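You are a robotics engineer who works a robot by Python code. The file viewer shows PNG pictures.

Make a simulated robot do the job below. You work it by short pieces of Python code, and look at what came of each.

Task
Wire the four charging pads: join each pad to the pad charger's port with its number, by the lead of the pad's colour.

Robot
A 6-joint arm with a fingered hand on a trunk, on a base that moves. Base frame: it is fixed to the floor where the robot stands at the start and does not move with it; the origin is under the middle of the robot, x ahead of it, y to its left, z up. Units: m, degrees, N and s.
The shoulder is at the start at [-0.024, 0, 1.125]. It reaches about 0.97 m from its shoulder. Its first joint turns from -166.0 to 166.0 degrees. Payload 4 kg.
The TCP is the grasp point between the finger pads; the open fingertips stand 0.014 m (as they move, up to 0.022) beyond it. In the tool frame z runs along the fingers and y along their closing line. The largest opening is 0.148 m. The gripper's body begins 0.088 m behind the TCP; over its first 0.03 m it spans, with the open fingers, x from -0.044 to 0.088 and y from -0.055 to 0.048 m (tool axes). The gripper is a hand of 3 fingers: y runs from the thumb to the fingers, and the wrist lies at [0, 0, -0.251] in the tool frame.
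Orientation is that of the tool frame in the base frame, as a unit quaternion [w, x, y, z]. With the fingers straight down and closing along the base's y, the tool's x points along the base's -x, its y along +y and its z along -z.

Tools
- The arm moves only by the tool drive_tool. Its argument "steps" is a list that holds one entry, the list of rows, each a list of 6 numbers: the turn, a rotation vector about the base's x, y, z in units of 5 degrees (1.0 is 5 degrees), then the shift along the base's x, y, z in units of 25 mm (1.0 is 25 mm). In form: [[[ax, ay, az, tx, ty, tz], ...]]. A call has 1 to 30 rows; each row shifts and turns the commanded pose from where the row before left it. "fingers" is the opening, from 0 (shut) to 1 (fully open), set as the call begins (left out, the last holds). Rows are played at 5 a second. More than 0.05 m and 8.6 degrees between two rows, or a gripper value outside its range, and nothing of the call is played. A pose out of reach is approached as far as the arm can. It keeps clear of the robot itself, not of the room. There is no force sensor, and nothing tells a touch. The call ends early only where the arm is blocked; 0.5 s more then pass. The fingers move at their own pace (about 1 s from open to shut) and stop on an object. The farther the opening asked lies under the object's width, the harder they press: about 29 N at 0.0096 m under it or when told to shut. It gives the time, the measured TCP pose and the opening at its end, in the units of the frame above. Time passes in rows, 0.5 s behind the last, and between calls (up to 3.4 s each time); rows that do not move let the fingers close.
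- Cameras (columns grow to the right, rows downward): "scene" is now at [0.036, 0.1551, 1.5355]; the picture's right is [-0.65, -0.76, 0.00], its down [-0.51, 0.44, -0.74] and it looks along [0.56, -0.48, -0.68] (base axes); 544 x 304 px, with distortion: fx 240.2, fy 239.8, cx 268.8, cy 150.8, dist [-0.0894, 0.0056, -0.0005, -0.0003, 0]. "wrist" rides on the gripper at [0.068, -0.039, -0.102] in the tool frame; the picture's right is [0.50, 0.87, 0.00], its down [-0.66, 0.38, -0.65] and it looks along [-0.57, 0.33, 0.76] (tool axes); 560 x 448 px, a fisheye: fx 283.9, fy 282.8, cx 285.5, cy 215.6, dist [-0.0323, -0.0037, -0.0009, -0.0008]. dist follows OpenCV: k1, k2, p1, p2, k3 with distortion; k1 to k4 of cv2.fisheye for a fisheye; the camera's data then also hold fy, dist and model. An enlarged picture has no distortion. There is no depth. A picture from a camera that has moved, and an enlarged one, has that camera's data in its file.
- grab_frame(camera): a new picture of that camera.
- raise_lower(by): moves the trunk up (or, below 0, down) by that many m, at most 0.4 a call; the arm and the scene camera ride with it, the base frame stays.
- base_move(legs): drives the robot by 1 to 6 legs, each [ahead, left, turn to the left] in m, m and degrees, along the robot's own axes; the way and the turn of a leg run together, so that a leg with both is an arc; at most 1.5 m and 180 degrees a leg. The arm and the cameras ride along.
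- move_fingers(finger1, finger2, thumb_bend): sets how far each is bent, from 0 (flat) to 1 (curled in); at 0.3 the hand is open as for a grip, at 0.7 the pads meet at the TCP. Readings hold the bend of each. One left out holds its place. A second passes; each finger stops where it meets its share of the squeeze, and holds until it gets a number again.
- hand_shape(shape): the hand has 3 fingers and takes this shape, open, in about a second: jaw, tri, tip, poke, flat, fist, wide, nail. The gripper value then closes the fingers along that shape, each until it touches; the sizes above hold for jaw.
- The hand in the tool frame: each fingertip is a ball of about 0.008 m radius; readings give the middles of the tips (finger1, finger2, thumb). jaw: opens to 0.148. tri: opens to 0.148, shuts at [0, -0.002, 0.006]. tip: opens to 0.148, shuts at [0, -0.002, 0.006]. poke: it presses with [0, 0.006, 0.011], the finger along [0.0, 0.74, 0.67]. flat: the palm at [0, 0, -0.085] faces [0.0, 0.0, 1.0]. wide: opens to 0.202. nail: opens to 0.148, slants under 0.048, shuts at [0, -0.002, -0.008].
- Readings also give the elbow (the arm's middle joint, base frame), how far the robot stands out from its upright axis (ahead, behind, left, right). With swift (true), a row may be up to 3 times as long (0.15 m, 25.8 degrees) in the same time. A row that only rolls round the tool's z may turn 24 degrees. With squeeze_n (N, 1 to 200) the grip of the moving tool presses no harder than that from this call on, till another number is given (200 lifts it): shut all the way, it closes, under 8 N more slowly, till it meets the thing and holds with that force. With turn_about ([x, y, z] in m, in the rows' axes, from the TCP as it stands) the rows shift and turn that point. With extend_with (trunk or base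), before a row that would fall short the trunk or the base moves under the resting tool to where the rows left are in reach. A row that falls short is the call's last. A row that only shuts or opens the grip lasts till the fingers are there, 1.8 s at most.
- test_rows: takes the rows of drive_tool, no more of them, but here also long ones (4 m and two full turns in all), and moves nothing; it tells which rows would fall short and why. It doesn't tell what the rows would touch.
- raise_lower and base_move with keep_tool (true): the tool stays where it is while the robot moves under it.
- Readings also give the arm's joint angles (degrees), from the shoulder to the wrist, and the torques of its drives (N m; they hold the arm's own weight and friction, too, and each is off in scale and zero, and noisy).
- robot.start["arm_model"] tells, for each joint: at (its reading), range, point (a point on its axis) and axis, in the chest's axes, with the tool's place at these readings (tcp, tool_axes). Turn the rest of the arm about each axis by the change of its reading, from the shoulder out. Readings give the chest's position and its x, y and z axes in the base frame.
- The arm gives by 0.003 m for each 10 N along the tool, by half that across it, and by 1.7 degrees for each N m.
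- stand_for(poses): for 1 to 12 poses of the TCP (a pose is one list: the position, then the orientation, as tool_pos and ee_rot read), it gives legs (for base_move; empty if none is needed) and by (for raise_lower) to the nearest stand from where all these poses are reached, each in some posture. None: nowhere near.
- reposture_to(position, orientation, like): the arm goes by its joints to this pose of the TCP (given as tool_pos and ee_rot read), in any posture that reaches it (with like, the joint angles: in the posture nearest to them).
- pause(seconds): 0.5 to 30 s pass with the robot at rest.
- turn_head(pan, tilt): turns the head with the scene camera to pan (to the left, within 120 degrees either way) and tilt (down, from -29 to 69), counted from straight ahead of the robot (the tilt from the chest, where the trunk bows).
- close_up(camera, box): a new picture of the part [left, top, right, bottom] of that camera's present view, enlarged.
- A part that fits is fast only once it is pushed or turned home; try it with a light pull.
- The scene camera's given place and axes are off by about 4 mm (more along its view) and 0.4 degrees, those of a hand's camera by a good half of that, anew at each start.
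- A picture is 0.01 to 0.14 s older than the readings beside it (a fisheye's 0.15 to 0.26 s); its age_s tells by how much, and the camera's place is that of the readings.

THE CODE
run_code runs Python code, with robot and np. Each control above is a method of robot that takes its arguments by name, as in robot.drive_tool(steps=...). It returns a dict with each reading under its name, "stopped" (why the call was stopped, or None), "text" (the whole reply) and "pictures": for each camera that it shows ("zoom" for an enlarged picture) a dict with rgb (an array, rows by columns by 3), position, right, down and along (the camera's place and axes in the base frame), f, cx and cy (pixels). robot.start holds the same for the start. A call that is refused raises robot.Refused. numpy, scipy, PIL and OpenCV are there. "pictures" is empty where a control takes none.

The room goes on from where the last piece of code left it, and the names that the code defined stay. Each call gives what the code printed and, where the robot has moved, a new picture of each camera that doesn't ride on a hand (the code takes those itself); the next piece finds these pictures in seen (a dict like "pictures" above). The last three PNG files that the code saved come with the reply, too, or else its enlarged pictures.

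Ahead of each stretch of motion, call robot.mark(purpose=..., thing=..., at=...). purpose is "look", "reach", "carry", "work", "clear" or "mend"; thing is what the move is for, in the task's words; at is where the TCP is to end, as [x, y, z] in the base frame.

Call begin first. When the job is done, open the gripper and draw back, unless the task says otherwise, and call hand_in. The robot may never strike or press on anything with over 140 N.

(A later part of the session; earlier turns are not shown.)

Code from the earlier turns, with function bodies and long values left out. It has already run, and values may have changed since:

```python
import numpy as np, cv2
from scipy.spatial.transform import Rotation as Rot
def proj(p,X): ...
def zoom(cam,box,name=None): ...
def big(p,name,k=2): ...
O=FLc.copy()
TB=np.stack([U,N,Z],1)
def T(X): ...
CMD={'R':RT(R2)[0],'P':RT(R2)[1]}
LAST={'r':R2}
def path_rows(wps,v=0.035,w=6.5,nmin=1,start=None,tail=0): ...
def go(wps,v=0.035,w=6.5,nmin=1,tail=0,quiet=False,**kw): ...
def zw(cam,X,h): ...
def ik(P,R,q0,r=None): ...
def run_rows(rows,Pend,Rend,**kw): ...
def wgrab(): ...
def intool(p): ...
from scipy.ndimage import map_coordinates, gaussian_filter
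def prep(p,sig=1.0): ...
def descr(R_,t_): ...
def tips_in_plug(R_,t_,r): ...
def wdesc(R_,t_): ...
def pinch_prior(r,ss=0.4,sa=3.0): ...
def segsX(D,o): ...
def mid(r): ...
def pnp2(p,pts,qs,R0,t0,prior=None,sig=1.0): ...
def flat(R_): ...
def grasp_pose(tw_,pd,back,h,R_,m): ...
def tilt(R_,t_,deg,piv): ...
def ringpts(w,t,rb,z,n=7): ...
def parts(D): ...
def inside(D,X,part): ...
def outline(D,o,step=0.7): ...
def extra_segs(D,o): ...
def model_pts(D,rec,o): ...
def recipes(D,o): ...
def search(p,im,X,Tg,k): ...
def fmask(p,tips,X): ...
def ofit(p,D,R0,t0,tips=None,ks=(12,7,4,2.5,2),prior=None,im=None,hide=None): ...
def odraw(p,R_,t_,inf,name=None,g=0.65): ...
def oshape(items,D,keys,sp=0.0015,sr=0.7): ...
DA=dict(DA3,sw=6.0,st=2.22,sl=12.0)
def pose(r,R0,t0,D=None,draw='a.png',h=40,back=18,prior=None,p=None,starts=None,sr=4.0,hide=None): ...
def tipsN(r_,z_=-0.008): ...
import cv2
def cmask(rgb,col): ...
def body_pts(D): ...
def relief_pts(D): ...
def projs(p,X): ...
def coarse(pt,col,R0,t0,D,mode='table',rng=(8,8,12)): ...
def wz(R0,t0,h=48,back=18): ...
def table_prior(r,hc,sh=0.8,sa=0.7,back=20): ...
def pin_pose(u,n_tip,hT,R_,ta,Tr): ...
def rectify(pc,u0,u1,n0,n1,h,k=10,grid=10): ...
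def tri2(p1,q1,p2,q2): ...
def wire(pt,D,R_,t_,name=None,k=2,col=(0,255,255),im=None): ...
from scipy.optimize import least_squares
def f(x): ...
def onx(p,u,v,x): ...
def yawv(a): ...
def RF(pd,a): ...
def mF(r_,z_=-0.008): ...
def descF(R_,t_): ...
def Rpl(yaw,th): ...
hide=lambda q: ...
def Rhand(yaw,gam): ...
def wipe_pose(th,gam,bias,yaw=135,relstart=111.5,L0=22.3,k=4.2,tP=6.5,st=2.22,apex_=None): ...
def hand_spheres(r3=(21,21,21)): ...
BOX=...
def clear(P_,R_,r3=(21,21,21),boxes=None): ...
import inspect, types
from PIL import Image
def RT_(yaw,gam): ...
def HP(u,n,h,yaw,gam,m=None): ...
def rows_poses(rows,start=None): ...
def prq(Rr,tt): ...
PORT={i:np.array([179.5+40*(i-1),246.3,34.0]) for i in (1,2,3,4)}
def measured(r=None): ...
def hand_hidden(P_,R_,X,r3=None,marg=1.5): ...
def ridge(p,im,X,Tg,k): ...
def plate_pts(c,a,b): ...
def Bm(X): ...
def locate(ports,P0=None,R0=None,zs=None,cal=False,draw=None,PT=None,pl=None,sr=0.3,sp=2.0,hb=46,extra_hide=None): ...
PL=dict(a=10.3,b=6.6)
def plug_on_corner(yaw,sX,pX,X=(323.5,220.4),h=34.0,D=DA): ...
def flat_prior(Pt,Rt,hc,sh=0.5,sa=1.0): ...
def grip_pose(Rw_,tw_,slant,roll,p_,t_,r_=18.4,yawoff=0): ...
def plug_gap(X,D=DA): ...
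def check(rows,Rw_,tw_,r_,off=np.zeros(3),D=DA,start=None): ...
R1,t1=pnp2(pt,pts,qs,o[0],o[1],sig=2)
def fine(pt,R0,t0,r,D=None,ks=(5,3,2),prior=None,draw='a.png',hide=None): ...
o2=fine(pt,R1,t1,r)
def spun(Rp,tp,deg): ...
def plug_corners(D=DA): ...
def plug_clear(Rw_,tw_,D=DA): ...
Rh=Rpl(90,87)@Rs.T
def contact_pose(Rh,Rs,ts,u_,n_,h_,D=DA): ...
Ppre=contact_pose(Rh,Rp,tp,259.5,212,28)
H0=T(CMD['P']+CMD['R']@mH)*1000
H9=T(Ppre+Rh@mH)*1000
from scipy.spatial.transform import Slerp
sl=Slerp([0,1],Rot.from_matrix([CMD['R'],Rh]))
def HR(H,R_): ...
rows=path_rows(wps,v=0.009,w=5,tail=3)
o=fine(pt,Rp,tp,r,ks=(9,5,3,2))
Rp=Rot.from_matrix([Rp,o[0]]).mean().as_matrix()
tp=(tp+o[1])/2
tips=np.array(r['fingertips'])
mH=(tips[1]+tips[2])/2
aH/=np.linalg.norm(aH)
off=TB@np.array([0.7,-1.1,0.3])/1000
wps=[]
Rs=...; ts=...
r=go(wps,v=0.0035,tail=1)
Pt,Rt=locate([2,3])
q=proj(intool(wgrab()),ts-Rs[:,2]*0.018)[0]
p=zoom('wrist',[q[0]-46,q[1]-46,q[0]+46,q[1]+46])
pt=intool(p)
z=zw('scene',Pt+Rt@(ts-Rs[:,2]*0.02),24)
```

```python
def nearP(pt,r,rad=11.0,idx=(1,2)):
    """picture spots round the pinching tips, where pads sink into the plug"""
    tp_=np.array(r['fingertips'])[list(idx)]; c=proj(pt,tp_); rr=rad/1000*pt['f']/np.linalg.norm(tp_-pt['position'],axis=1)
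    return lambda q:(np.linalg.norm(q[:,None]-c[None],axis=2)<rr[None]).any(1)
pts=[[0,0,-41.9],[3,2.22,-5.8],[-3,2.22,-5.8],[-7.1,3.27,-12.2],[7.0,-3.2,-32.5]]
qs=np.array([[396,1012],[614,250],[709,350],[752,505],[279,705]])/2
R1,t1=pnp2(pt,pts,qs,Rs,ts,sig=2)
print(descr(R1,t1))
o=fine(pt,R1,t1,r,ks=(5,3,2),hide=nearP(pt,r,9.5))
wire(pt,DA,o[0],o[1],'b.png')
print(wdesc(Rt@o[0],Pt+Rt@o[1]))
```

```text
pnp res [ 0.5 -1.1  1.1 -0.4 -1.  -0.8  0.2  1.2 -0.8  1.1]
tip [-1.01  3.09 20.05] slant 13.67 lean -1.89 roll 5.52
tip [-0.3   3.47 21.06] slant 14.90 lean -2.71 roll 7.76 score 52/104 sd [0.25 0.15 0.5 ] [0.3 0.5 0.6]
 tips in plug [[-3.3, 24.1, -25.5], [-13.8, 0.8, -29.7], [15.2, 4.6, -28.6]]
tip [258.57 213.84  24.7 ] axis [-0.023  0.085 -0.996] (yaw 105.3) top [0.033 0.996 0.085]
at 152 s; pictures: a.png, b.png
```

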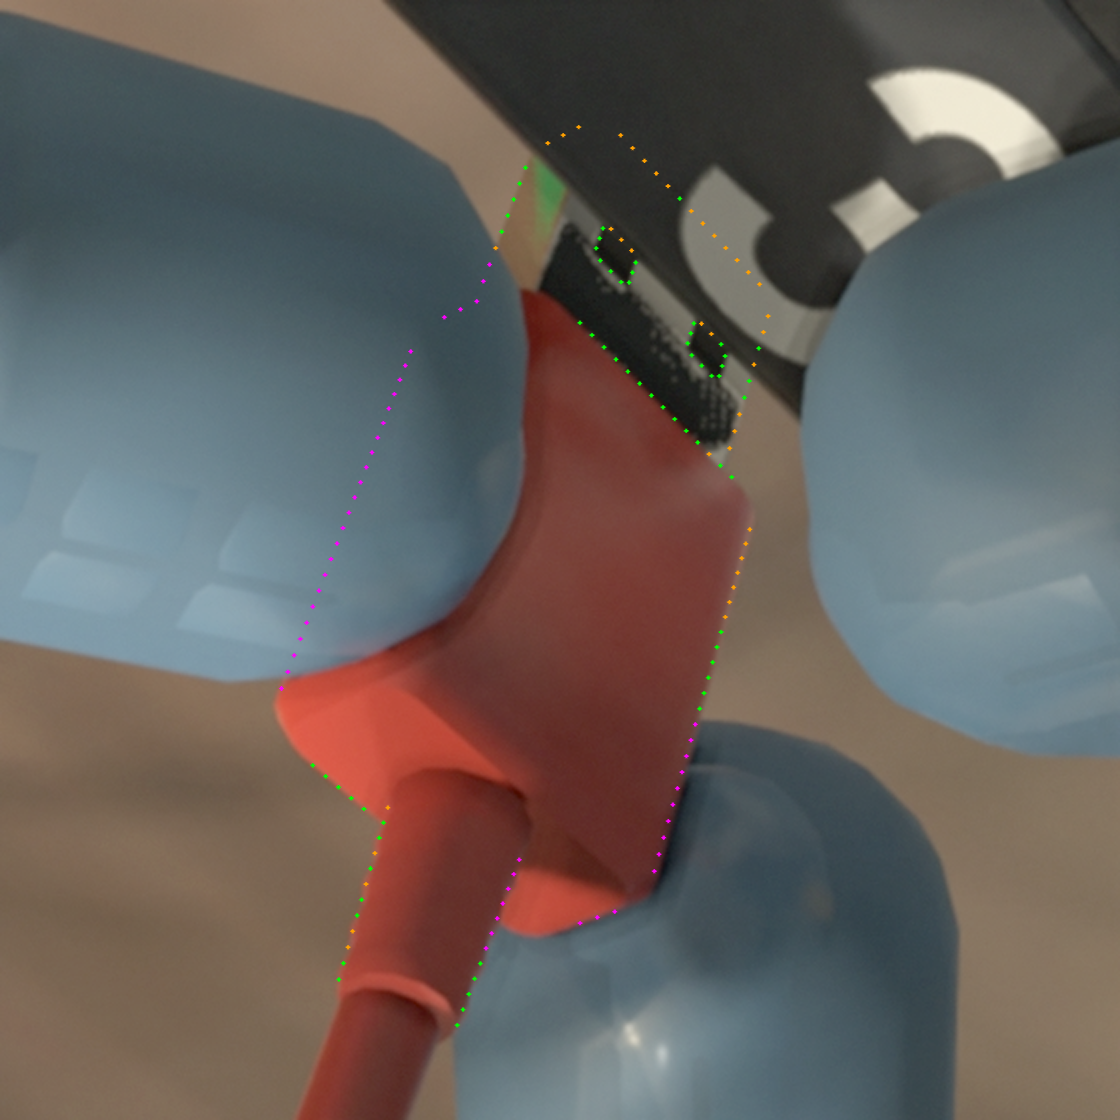

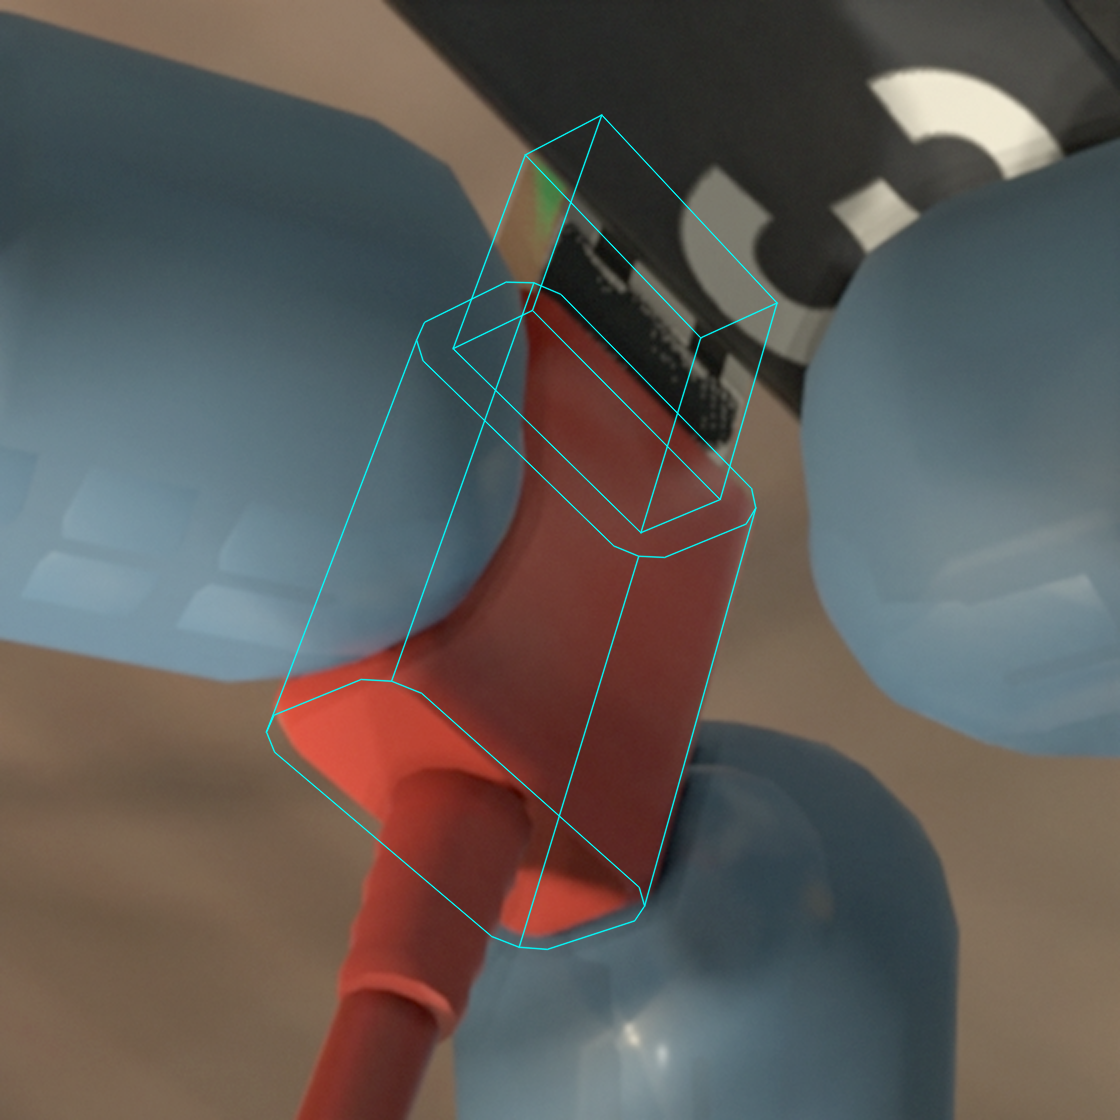

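```python
Rp=Rot.from_matrix([R1,o[0]]).mean().as_matrix(); tp=t1.copy()
def hand_for(Rw_,tipT,Rp,tp):
    R_=Rw_@Rp.T; return Bm(tipT)[0]-R_@tp,R_
Rins=Rpl(90,90)
off=TB@np.array([0.65,-1.4,0.3])/1000
Pe,Re=hand_for(Rins,PORT[3]+[0,0,3.5],Rp,tp)
print(Re[:,2]@TB,clear(Pe,Re,(13,17,17)),T(Pe-Re[:,2]*0.251)*1000)
sl=Slerp([0,1],Rot.from_matrix([CMD['R'],Re]))
def TP(tipT,R_): return (Bm(tipT)[0]-R_@tp-off,R_)
wps=[TP([258,212.5,31],sl(0.1).as_matrix()),TP([258.2,213,41],sl(0.4).as_matrix()),TP([259,228,42],sl(0.8).as_matrix()),TP([259.5,243,40.5],Re),(Pe-off,Re)]
rows=path_rows(wps,v=0.007,w=4,tail=2)
for P_,R_ in rows_poses(rows)[:-2]: print((T(P_+off+R_@tp)*1000).round(1),plug_clear(R_@Rp,P_+off+R_@tp))
robot.mark(purpose='carry',thing='wide plug of the red lead to port 3',at=[float(x) for x in Pe])
r=run_rows(rows,*wps[-1])
Pt,Rt=locate([2,3],draw='c.png')
q=proj(intool(wgrab()),tp-Rp[:,2]*0.016)[0]; p=zoom('wrist',[q[0]-48,q[1]-48,q[0]+48,q[1]+48]); pt=intool(p)
o=fine(pt,Rp,tp,r,ks=(9,5,3,2),hide=nearP(pt,r,9.5))
print(wdesc(Rt@o[0],Pt+Rt@o[1]))
z=zw('scene',Pt+Rt@(tp-Rp[:,2]*0.012),20); big(z,'b.png')
```

```text
[ 0.0099 -0.2496 -0.9683] {'table': 52.1} [258.1888 316.8109 299.2351]
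[257.9 213.5  28.8] {'charger': 1.0}
[258.1 212.8  34.5] {'charger': 3.0}
[258.3 214.6  39.6] {'charger': 6.3}
[258.6 219.6  41.4] {'charger': 7.4}
[258.9 226.1  41.7] {'charger': 7.7}
[259.1 232.5  41.5] {'charger': 7.5}
[259.4 239.   40.8] {'charger': 6.8}
[259.5 244.3  39.2] {'charger': 5.2}
[259.5 246.3  37.5] {'charger': 3.5}
t 155.1 tcp(T) [261.1733 254.7632  56.3   ] err mm(T) [ 1.1441 -0.7995  0.408 ] rot err [ 0.359   0.315  -0.1016] stopped None
 bend [0.74, 0.71, 0.59] tips [[0.01, 0.0064, -0.0108], [-0.0142, 0.0086, -0.0084], [0.0004, -0.0158, -0.008]] 
 q [2.0, 60.4, 0.0, 50.5, -0.6, 75.5, 65.1] tau [1.18, -26.34, 0.71, -6.03, 0.0, 0.0, -0.15]
locate: true-read [-0. -0.  0.] rot [-0.  0.  0.] sd [0.11 0.18 0.25] inl 53/121 true-cmd [ 1.14 -0.8   0.41] 
tip [ 0.93  3.48 24.01] slant 18.24 lean -5.83 roll 3.22 score 34/103 sd [0.41 0.25 0.78] [0.4 0.7 0.7]
 tips in plug [[1.8, 25.6, -28.1], [-10.6, 5.3, -33.4], [17.6, 7.1, -30.0]]
tip [261.77 245.46  33.88] axis [-0.059  0.082 -0.995] (yaw 125.8) top [0.059 0.995 0.078]
at 155 s; pictures: scene, c.png, a.png, b.png
```

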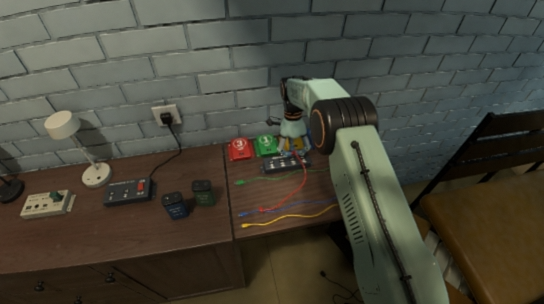

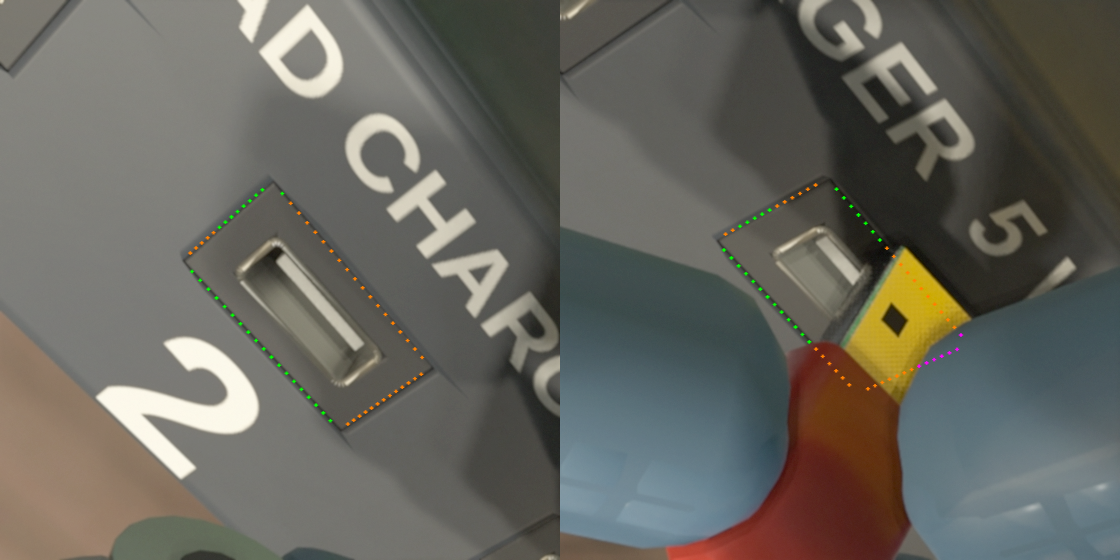

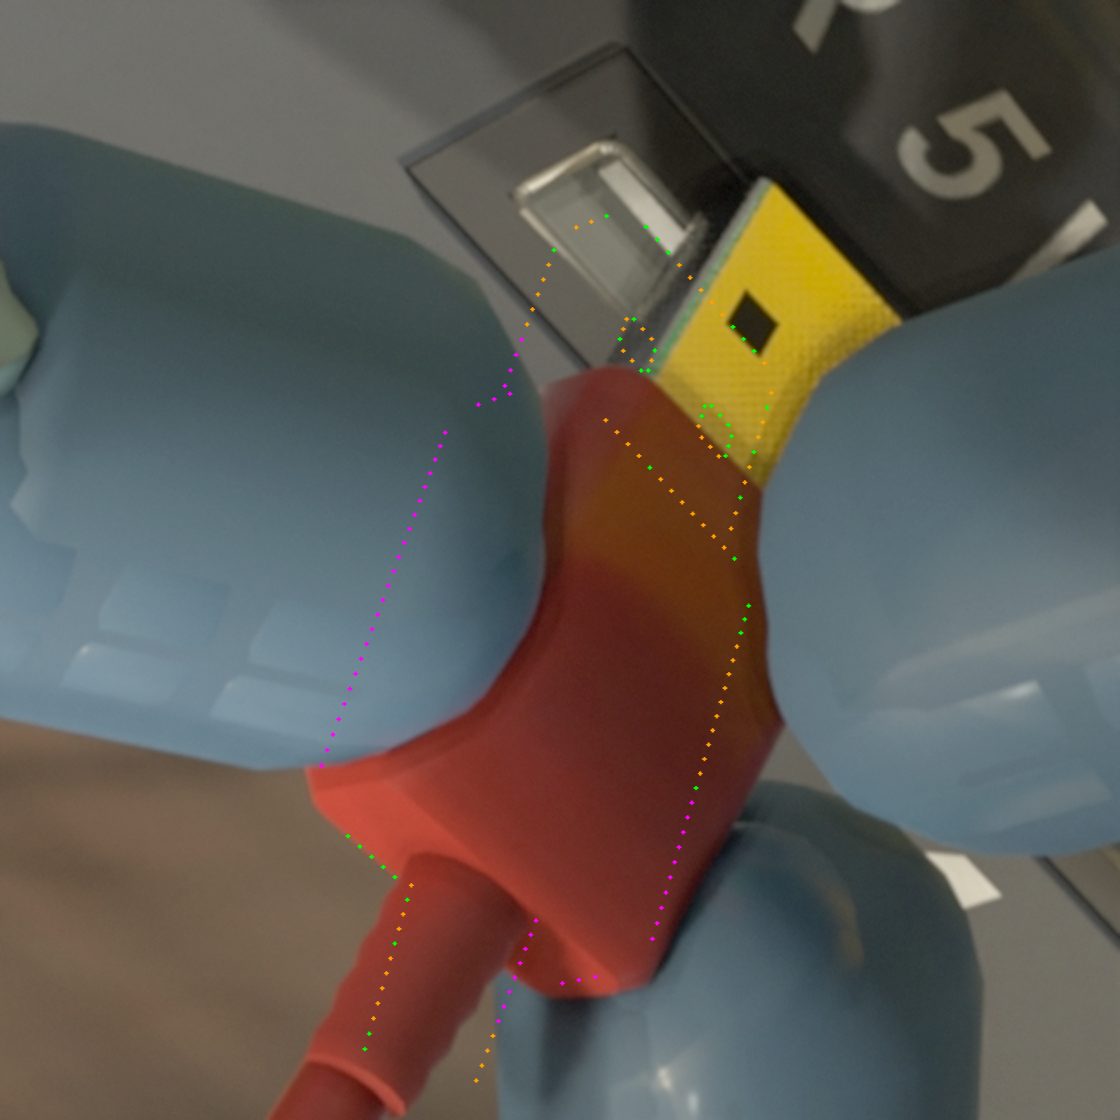

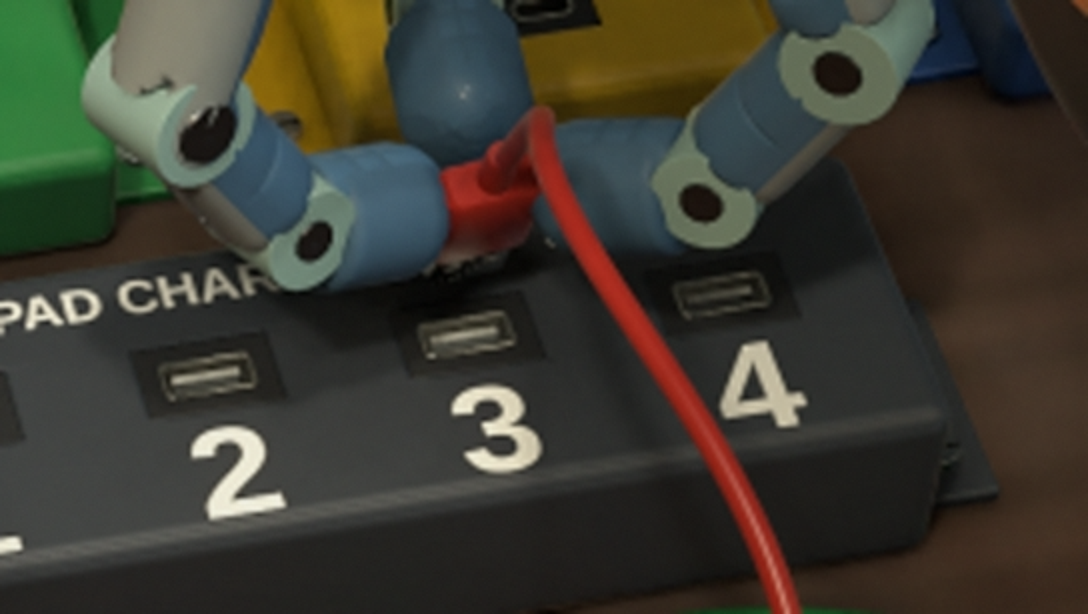

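```python
src=inspect.getsource(locate).replace("    x=bs[1]\n","    x=bs[1]+0.05\n").replace("s=least_squares(f,x);x=s.x","s=least_squares(lambda y:f(y-1),x+1);x=s.x-1")
exec(src)
Pt,Rt=locate([2,3],zs=LAST['zs'],draw='c.png')
pts=[[0,0,-41.9],[3,2.22,-5.8],[6,2.22,0],[6,2.22,-12],[7.0,-3.2,-32.5]]
qs=np.array([[345,1095],[752,323],[768,178],[655,378],[308,785]])/2
R1,t1=pnp2(pt,pts,qs,*spun(Rp,tp,-12),sig=2)
print(descr(R1,t1))
o=fine(pt,R1,t1,r,ks=(5,3,2),hide=nearP(pt,r,9.5))
wire(pt,DA,o[0],o[1],'b.png')
print(wdesc(Rt@o[0],Pt+Rt@o[1]))
```

```text
locate: true-read [-0.1  -0.31 -0.24] rot [ 0.09 -0.1   0.07] sd [0.1  0.14 0.19] inl 92/120 true-cmd [ 1.04 -1.11  0.17] 
pnp res [ 1.7  0.4 -0.2  0.6  1.  -1.4 -1.   2.2 -1.6 -1.8]
tip [-1.92 -5.04 15.7 ] slant 30.11 lean -3.76 roll -2.41
tip [-1.74 -5.07 16.35] slant 31.37 lean -4.63 roll -0.67 score 35/98 sd [0.21 0.16 0.45] [0.5 0.7 0.8]
 tips in plug [[-0.4, 19.9, -19.8], [-14.0, 1.9, -29.2], [14.3, 1.7, -26.3]]
tip [260.06 255.59  38.91] axis [-0.012  0.303 -0.953] (yaw 92.2) top [0.112 0.947 0.3  ]
at 155 s; pictures: c.png, a.png, b.png
```

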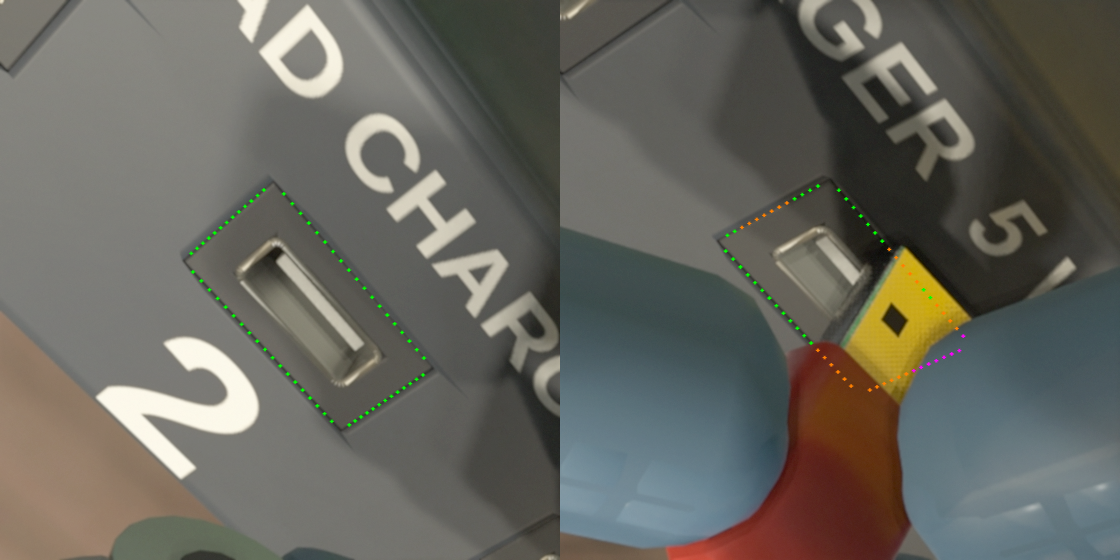

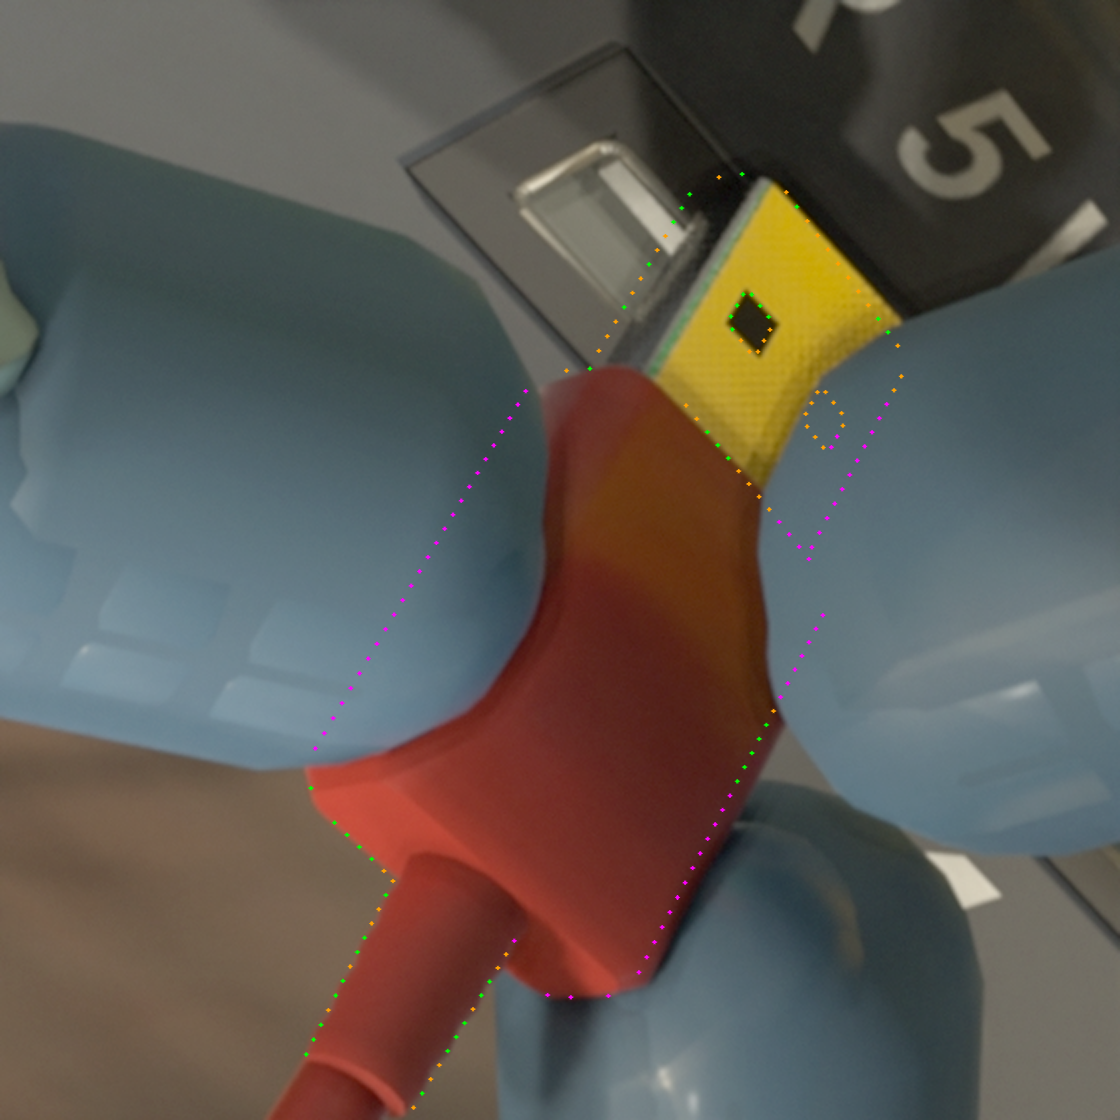

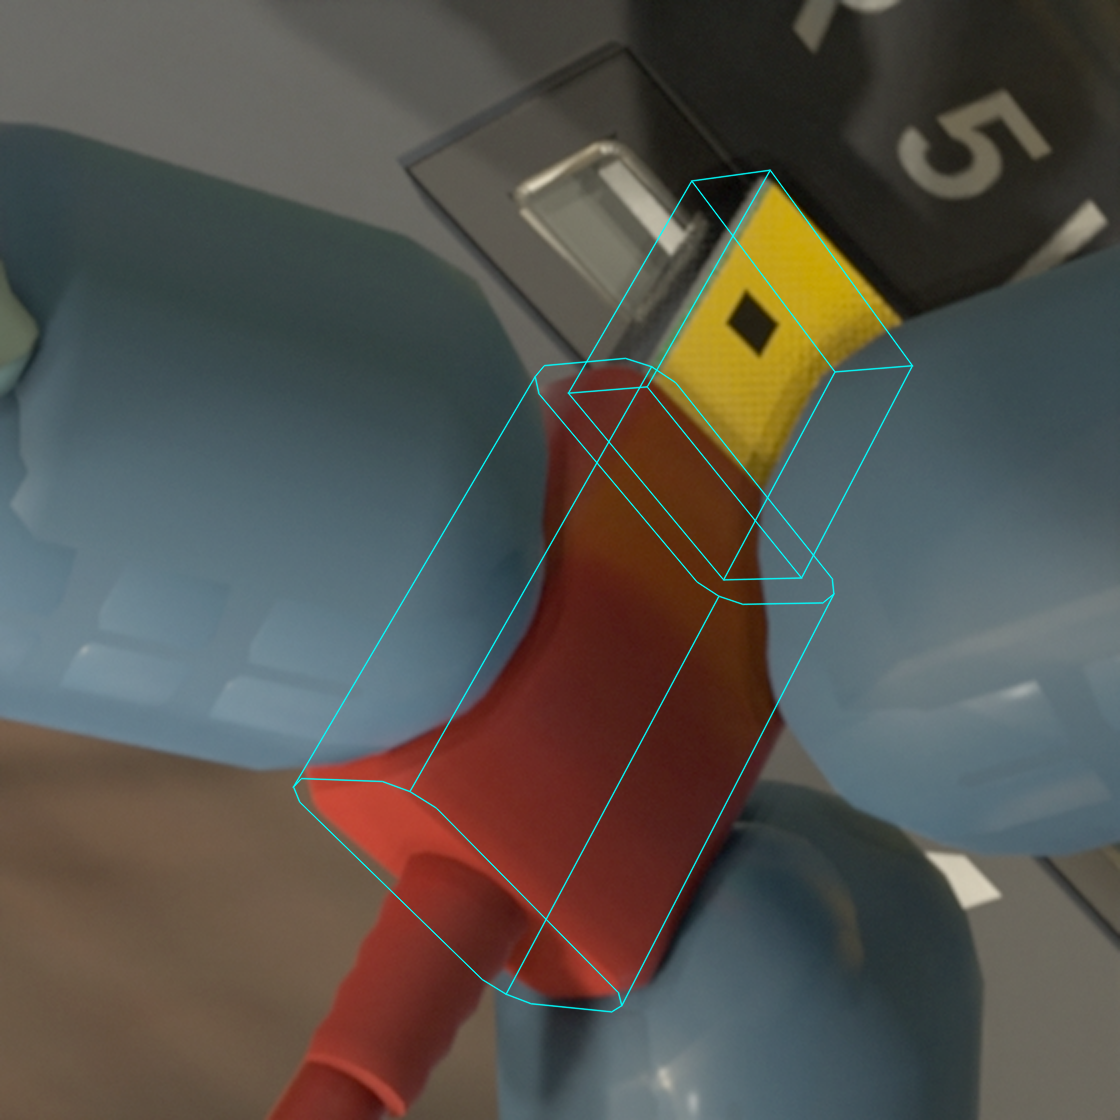

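```python
q=proj(intool(wgrab()),tp-Rp[:,2]*0.016)[0]; p2=zoom('wrist',[q[0]-48,q[1]-48,q[0]+48,q[1]+48])
Image.fromarray(np.concatenate([p['rgb'],p2['rgb']],1)).save('a.png')
print(np.abs(p2['rgb'].astype(int)-p['rgb']).mean(), p.get('age_s'),p2.get('age_s'))
```

```text
5.065175382653061 0.198 0.198
at 155 s; pictures: a.png
```

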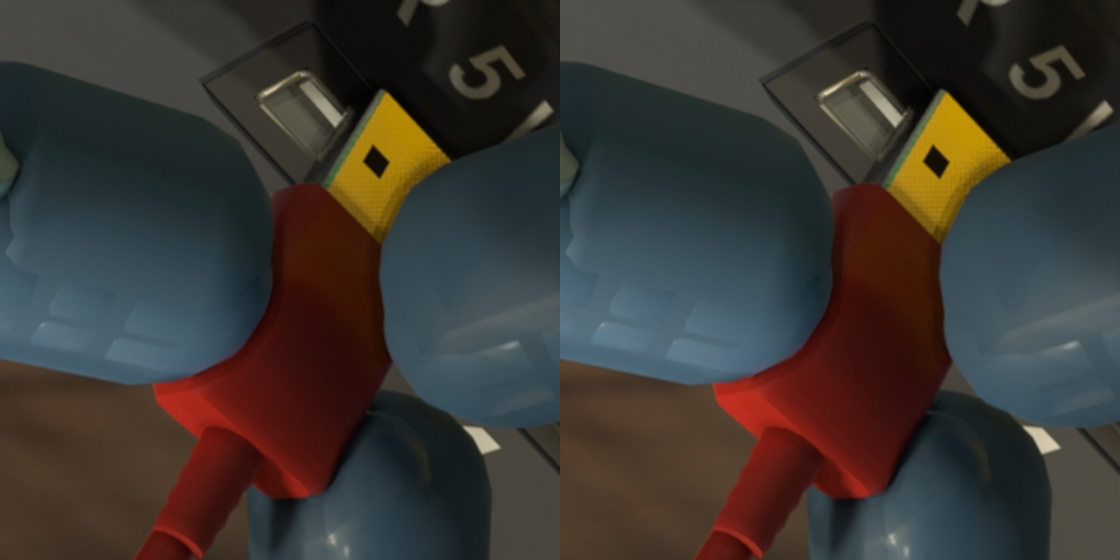

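```python
def poly_hide(*polys):
    def h(q):
        return np.array([any(cv2.pointPolygonTest((np.array(P_,np.float32)/2),(float(a),float(b)),False)>=0 for P_ in polys) for a,b in q])
    return h
def multi(pt,R0,t0,r,D=None,hide=None,prior=None,n=40,sa=4,st=0.5,draw='a.png',seed=0,ks=(6,4,2.5,2),piv=-0.02):
    D=D or DA; rng=np.random.default_rng(seed); im=prep(pt); L=[]
    for i in range(n):
        if i>=n//2 and L: R0,t0=max(L,key=lambda x:x[2]['q'])[:2]; k_=0.5
        else: k_=1.0 if i else 0.0
        Q=Rot.from_rotvec(R0@np.radians(rng.normal(size=3)*[sa/2,sa/2,sa]*k_)).as_matrix(); c=t0+R0[:,2]*piv
        vd=c-pt['position']; vd/=np.linalg.norm(vd)
        try: R_,t_,inf=ofit(pt,D,Q@R0,c+Q@(t0-c)+(rng.normal(size=3)*st/2+vd*rng.normal()*st*2)*k_/1000,r['fingertips'],ks=ks,prior=prior,im=im,hide=hide)
        except Exception: continue
        inf['q']=inf['score']-0.3*inf['nvis']; L.append((R_,t_,inf))
    L.sort(key=lambda x:-x[2]['q'])
    for R_,t_,inf in L[:3]: print(descr(R_,t_),'score %d/%d'%(inf['score'],inf['nvis']))
    R_,t_,inf=L[0]; odraw(pt,R_,t_,inf,draw); print(' tips in plug',tips_in_plug(R_,t_,r).round(1).tolist(),'sd',(inf['sd'][:3]*1000).round(2),np.degrees(inf['sd'][3:]).round(1))
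    return L[0]
hd=poly_hide([(560,380),(680,150),(755,150),(640,375)],[(800,380),(910,320),(920,420),(790,720),(760,500)],[(735,810),(760,830),(680,990),(650,950)])
R1=Rot.from_rotvec(o[0][:,2]*np.radians(0)).as_matrix()@o[0]
o3=multi(pt,o[0],o[1],r,hide=hd,n=40,sa=6)
wire(pt,DA,o3[0],o3[1],'b.png')
print(wdesc(Rt@o3[0],Pt+Rt@o3[1]))
```

```text
tip [-0.86 -5.51 16.81] slant 32.96 lean -4.39 roll 9.21 score 55/76
tip [-0.85 -5.51 16.81] slant 32.97 lean -4.39 roll 9.21 score 55/76
tip [-0.85 -5.51 16.81] slant 32.96 lean -4.39 roll 9.22 score 55/76
 tips in plug [[-3.1, 20.1, -19.8], [-13.4, 0.2, -29.6], [14.5, 4.9, -26.8]] sd [0.14 0.14 0.28] [0.6 0.5 0.7]
tip [260.99 255.79  38.4 ] axis [-0.005  0.329 -0.944] (yaw 90.8) top [-0.062  0.942  0.329]
at 155 s; pictures: a.png, b.png
```

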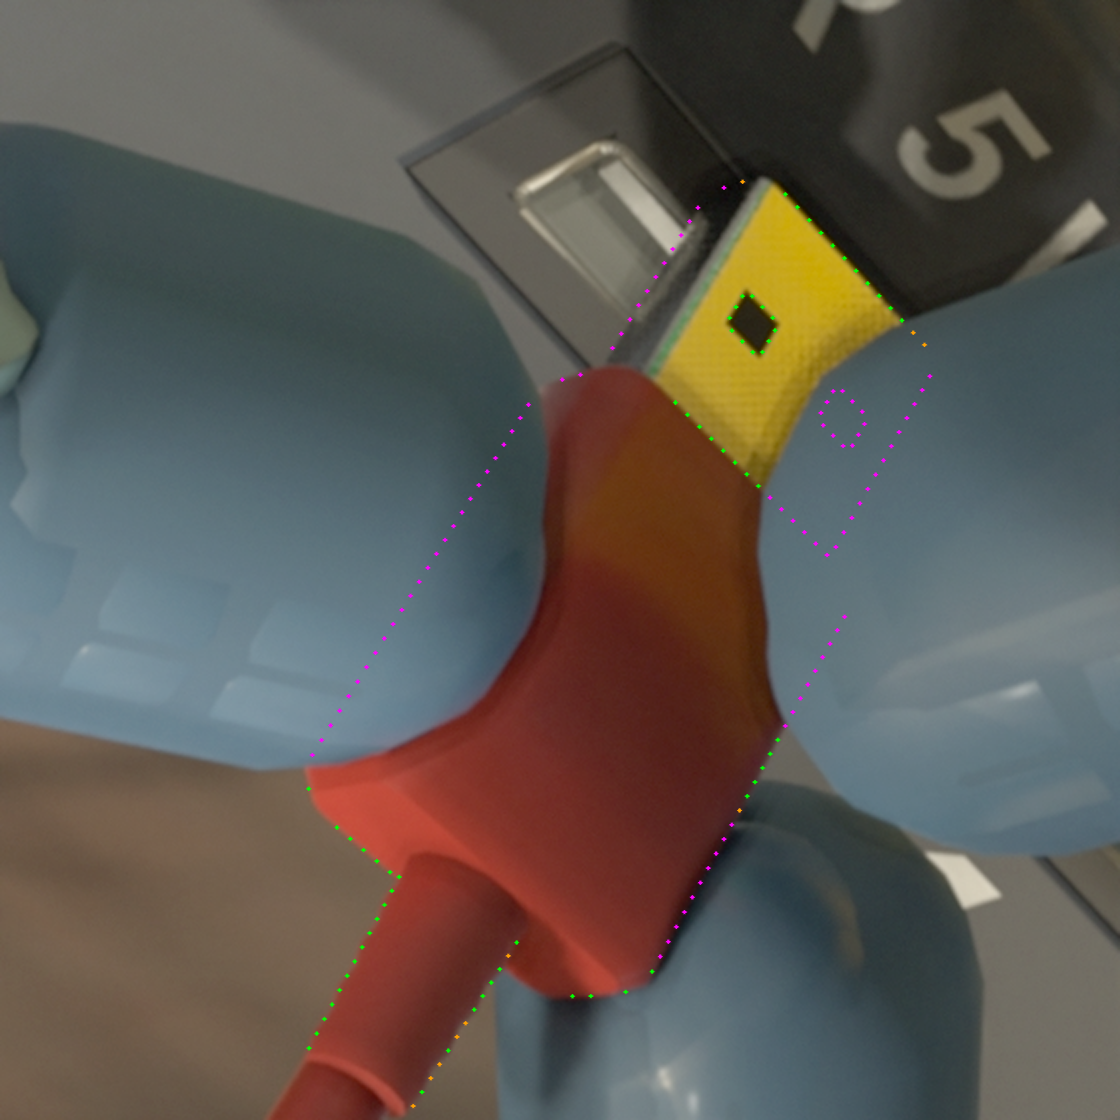

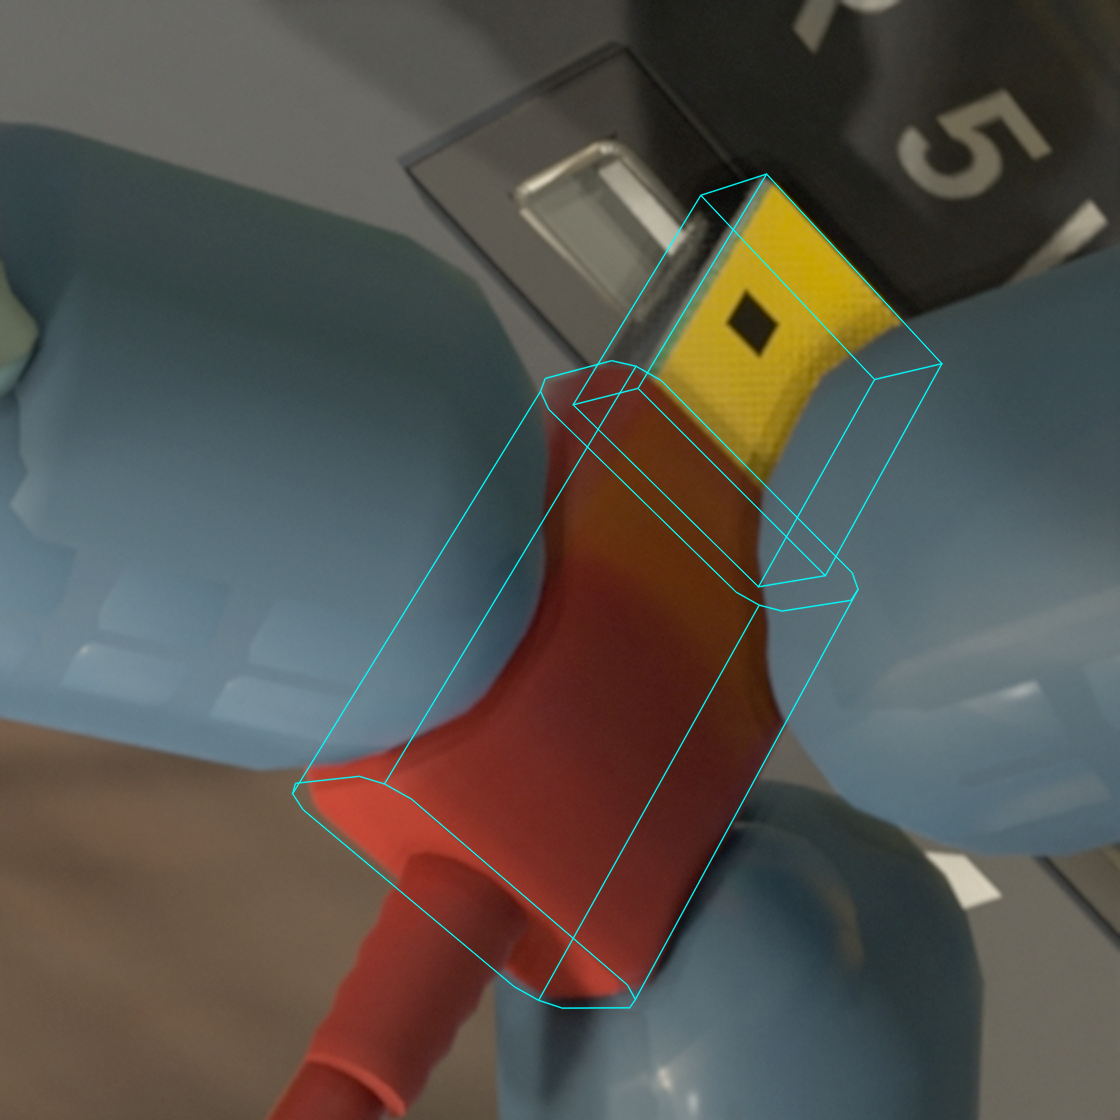

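```python
def scene_cal(X,ports,h=24,PT=None,pl=None,grow=0.35,draw=None):
    """enlarged scene picture, shifted so that the port plates fit"""
    PT=PT or PORT; pl=pl or PL
    z=dict(zw('scene',X+TB@np.array([-0.008,0.010,0]),h)); im=prep(z,1.5)
    XX=[plate_pts(PT[i],pl['a']+grow,pl['b']+grow) for i in ports]
    Xw=Bm(np.concatenate([x[0] for x in XX])); Tg=np.concatenate([x[1] for x in XX])@TB.T
    g=np.sqrt(sum(cv2.Sobel(c,cv2.CV_64F,1,0)**2+cv2.Sobel(c,cv2.CV_64F,0,1)**2 for c in im)); g=np.minimum(g,np.percentile(g,85))
    lum=im.mean(0); inner=Bm(np.concatenate([plate_pts(PT[i],pl['a']-1.0,pl['b']-1.0)[0] for i in ports])); outer=Bm(np.concatenate([plate_pts(PT[i],pl['a']+1.8,pl['b']+1.8)[0] for i in ports]))
    p0=np.array(z['position']); d0=SC.get('d',np.array([8.0,-10.0])); rng=2.5 if 'd' in SC else 8; bs=(-9e9,None)
    for du in np.arange(-rng,rng+.1,0.4):
        for dn in np.arange(-rng,rng+.1,0.4):
            z['position']=p0+TB@np.array([d0[0]+du,d0[1]+dn,0])/1000
            qi,qo=proj(z,inner),proj(z,outer)
            s=np.clip(map_coordinates(lum,[qo[:,1],qo[:,0]],order=1)-map_coordinates(lum,[qi[:,1],qi[:,0]],order=1),-0.04,0.04).sum()
            if s>bs[0]: bs=(s,d0+[du,dn])
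    d=bs[1]
    for k in (4,3):
        z['position']=p0+TB@np.array([d[0],d[1],0])/1000; Q,Nn,ok=search(z,im,Xw,Tg,k)
        def f(x):
            z['position']=p0+TB@np.array([x[0],x[1],0])/1000;e=((proj(z,Xw)-Q)*Nn).sum(1)[ok];return np.sign(e)*np.sqrt(np.log1p(e**2))
        d=least_squares(f,d).x
    e=f(d); SC['d']=d; print('scene shift',d.round(2),'inl %d/%d'%((abs(e)<0.9).sum(),len(Xw)))
    z['plates']=Xw; return z
SC={}
def scene_wire(z,Rw_,tw_,name,D=None):
    im=wire(z,D or DA,Rw_,tw_,None,k=2)
    for q in proj(z,z['plates']): cv2.circle(im,(int((q[0]+.5)*2),int((q[1]+.5)*2)),1,(255,255,0),-1)
    Image.fromarray(im).save(name)
z=scene_cal(Bm([259.5,246,42])[0],[2,3,4])
scene_wire(z,Rt@o3[0],Pt+Rt@o3[1],'a.png'); print(T(z['position'])*1000)
```

```text
scene shift [  7.59 -10.94] inl 107/192
[  49.4995 -303.8165  728.1   ]
at 155 s; pictures: a.png
```

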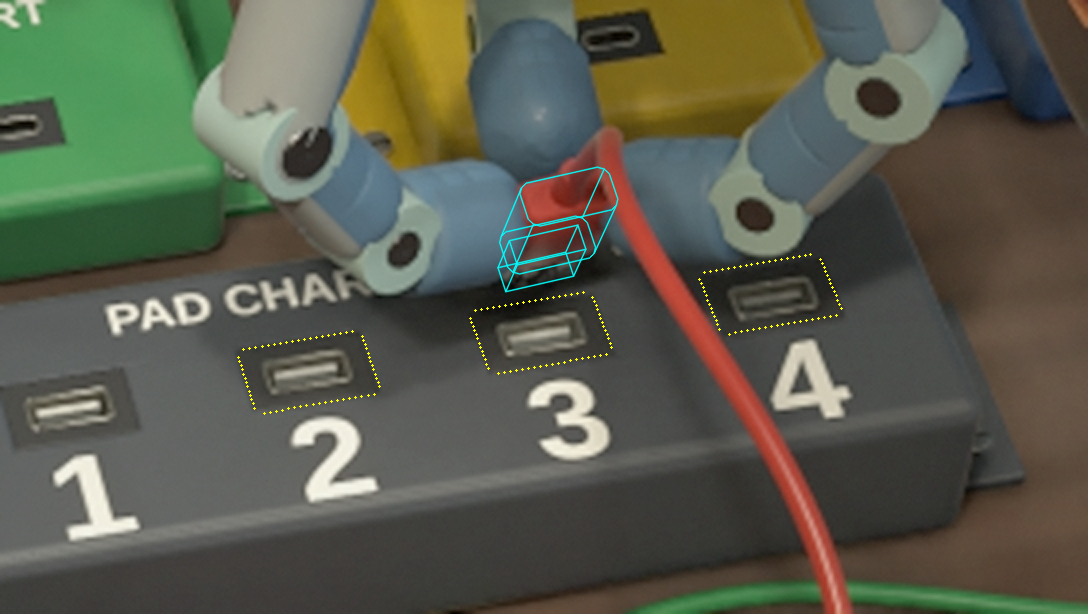

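```python
Rp,tp=o3[0],o3[1]
off=Pt-CMD['P']; dR=Rt@CMD['R'].T
Pe,Re=hand_for(Rpl(90,76),PORT[3]+[0,0.1,2.2],Rp,tp)
print(Re[:,2]@TB,clear(Pe,Re,(12,16,16)),T(Pe-Re[:,2]*0.251)*1000)
r=go([(Pe-off,dR.T@Re)],v=0.005,w=3,tail=1)
def look_in(ports,Rp,tp,hide=None,D=None,n=16,sa=3,back=0.016,hb=48):
    r=LAST['r']; Pt,Rt=locate(ports)
    q=proj(intool(wgrab()),tp-Rp[:,2]*back)[0]; p=zoom('wrist',[q[0]-hb,q[1]-hb,q[0]+hb,q[1]+hb]); pt=intool(p)
    o=multi(pt,Rp,tp,r,D=D,hide=hide(pt) if hide else None,n=n,sa=sa); o[2]['pt']=pt
    print(wdesc(Rt@o[0],Pt+Rt@o[1])); return Pt,Rt,o
def side_hide(R_,t_,D=DA):
    def mk(pt):
        a=proj(pt,t_+np.array([[D['sw']+1.2,-D['st']-1.2,1],[D['sw']+1.2,D['st']-1.0,1],[D['sw']+1.2,D['st']-1.0,-11],[D['sw']+1.2,-D['st']-1.2,-11],[D['sw']-1.5,-D['st'],-11],[D['sw']-1.5,-D['st'],1]])/1000@R_.T)
        hull=cv2.convexHull(a.astype(np.float32)); h1=nearP(pt,LAST['r'],8.0,(1,))
        return lambda q:np.array([cv2.pointPolygonTest(hull,(float(x),float(y)),False)>=0 for x,y in q])|h1(q)
    return mk
Pt,Rt,o=look_in([2,3],Rp,tp,side_hide(Rp,tp))
```

```text
[-0.0238 -0.3287 -0.9441] {'charger': (14.9, 0), 'table': 48.2} [265.7462 329.162  290.8828]
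t 156.2 tcp(T) [260.1092 247.6408  54.2   ] err mm(T) [ 1.3718 -0.1294  0.4625] rot err [0.3959 0.2257 0.0885] stopped None
 bend [0.75, 0.72, 0.59] tips [[0.0092, 0.0048, -0.0116], [-0.0125, 0.0079, -0.0085], [0.0004, -0.0158, -0.008]] 
 q [2.3, 64.9, 0.0, 42.5, 0.7, 84.3, 67.4] tau [1.48, -26.7, 0.53, -6.43, -0.02, 0.08, -0.11]
locate: true-read [-1.04 -1.2  -0.69] rot [-0.17 -0.07 -0.2 ] sd [0.06 0.11 0.12] inl 94/107 true-cmd [ 0.33 -1.33 -0.23] 
tip [-0.74 -7.04 15.77] slant 36.68 lean -3.83 roll 8.54 score 42/62
tip [-0.71 -7.04 15.76] slant 36.68 lean -3.74 roll 8.81 score 42/62
tip [-0.64 -7.11 15.57] slant 36.33 lean -3.18 roll 10.63 score 43/67
 tips in plug [[-1.8, 19.0, -19.9], [-12.3, 1.5, -28.6], [14.4, 4.7, -26.8]] sd [0.16 0.14 0.36] [1.1 1.  1.1]
tip [259.22 247.85  36.28] axis [ 0.021  0.298 -0.954] (yaw 85.9) top [0.008 0.954 0.298]
at 157 s; pictures: scene, a.png
```

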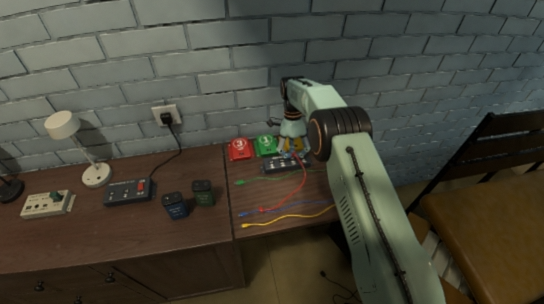

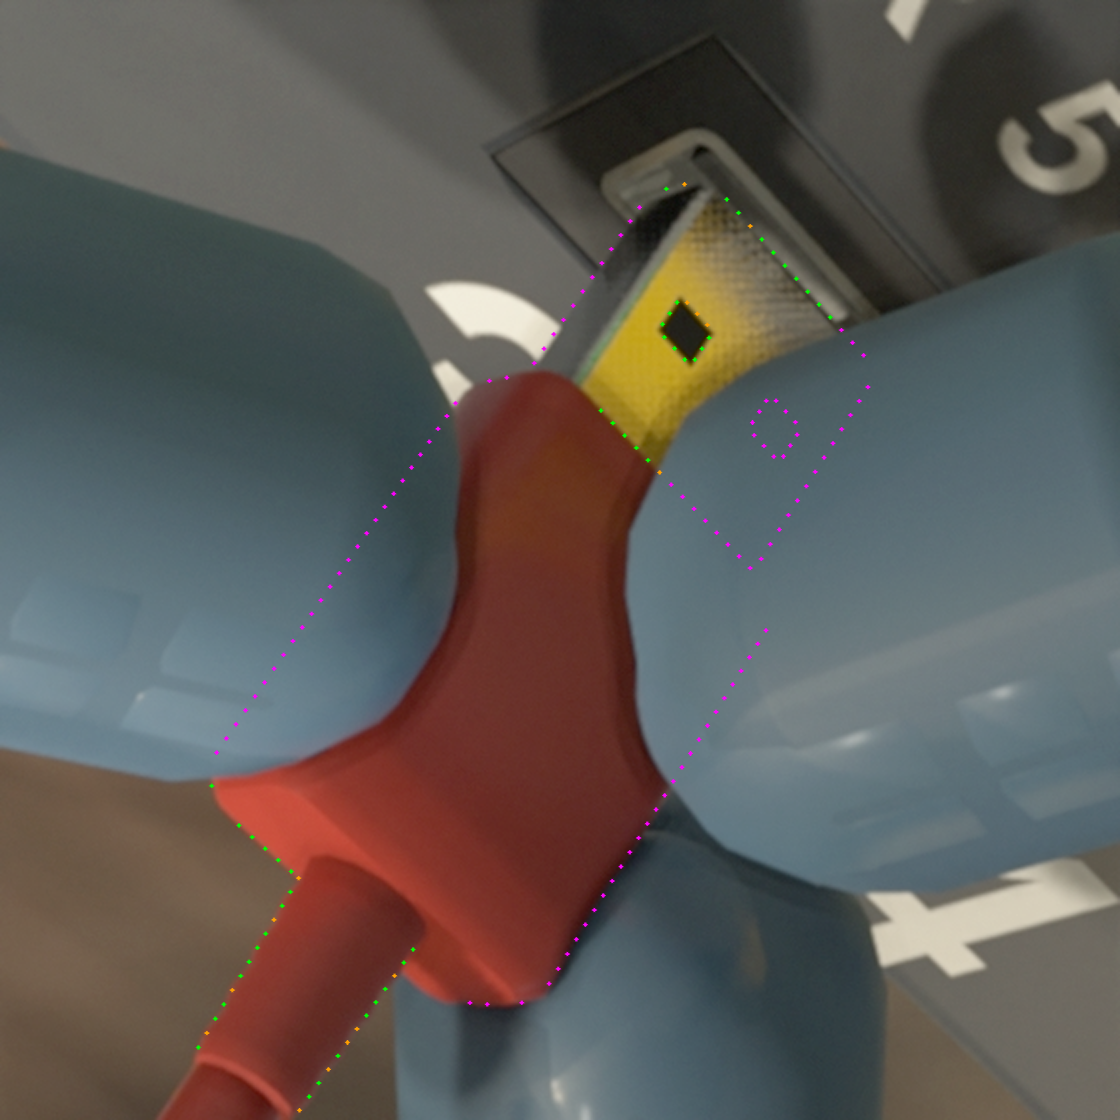

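```python
Rp,tp=o[0],o[1]
def dmove(*ds,**kw):
    rows=[[0,0,0]+[float(x) for x in TB@np.array(d,float)/25] for d in ds]
    tail=kw.pop('tail',0)
    return run_rows(rows+[[0.]*6]*tail,CMD['P']+TB@np.sum(ds,0)/1000,CMD['R'],**kw)
robot.mark(purpose='work',thing='wide plug of the red lead into port 3',at=[float(x) for x in CMD['P']+TB@np.array([0,0.006,-0.014])])
r=dmove([0.25,-1.8,-0.6],[0,0,-1.6])
Pt,Rt,o=look_in([2,3],Rp,tp,side_hide(Rp,tp))
big(o[2]['pt'],'b.png')
```

```text
t 157.4 tcp(T) [260.633  244.5593  53.6   ] err mm(T) [ 1.6456 -1.4109  2.0625] rot err [0.3784 0.247  0.2042] stopped None
 bend [0.75, 0.72, 0.59] tips [[0.0092, 0.0048, -0.0116], [-0.0125, 0.0079, -0.0085], [0.0004, -0.0158, -0.008]] 
 q [2.4, 64.7, 0.0, 43.1, 0.7, 83.9, 67.3] tau [1.43, -26.14, 0.13, -6.03, -0.05, 0.06, -0.13]
locate: true-read [-0.87  0.88 -0.84] rot [-0.12  0.    0.  ] sd [0.06 0.1  0.12] inl 96/107 true-cmd [ 0.77 -0.54  1.22] 
tip [-0.62 -6.97 15.49] slant 35.50 lean -2.52 roll 9.39 score 43/64
tip [-0.63 -6.9  15.76] slant 36.01 lean -3.10 roll 7.74 score 41/63
tip [-0.59 -6.94 15.63] slant 35.77 lean -2.72 roll 8.98 score 40/62
 tips in plug [[-2.3, 18.4, -20.1], [-12.7, 0.6, -28.1], [14.0, 4.2, -26.9]] sd [0.15 0.14 0.34] [1.  1.  1.1]
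tip [259.99 246.86  35.82] axis [ 0.037  0.276 -0.96 ] (yaw 82.3) top [-0.01   0.961  0.276]
at 157 s; pictures: scene, a.png, b.png
```

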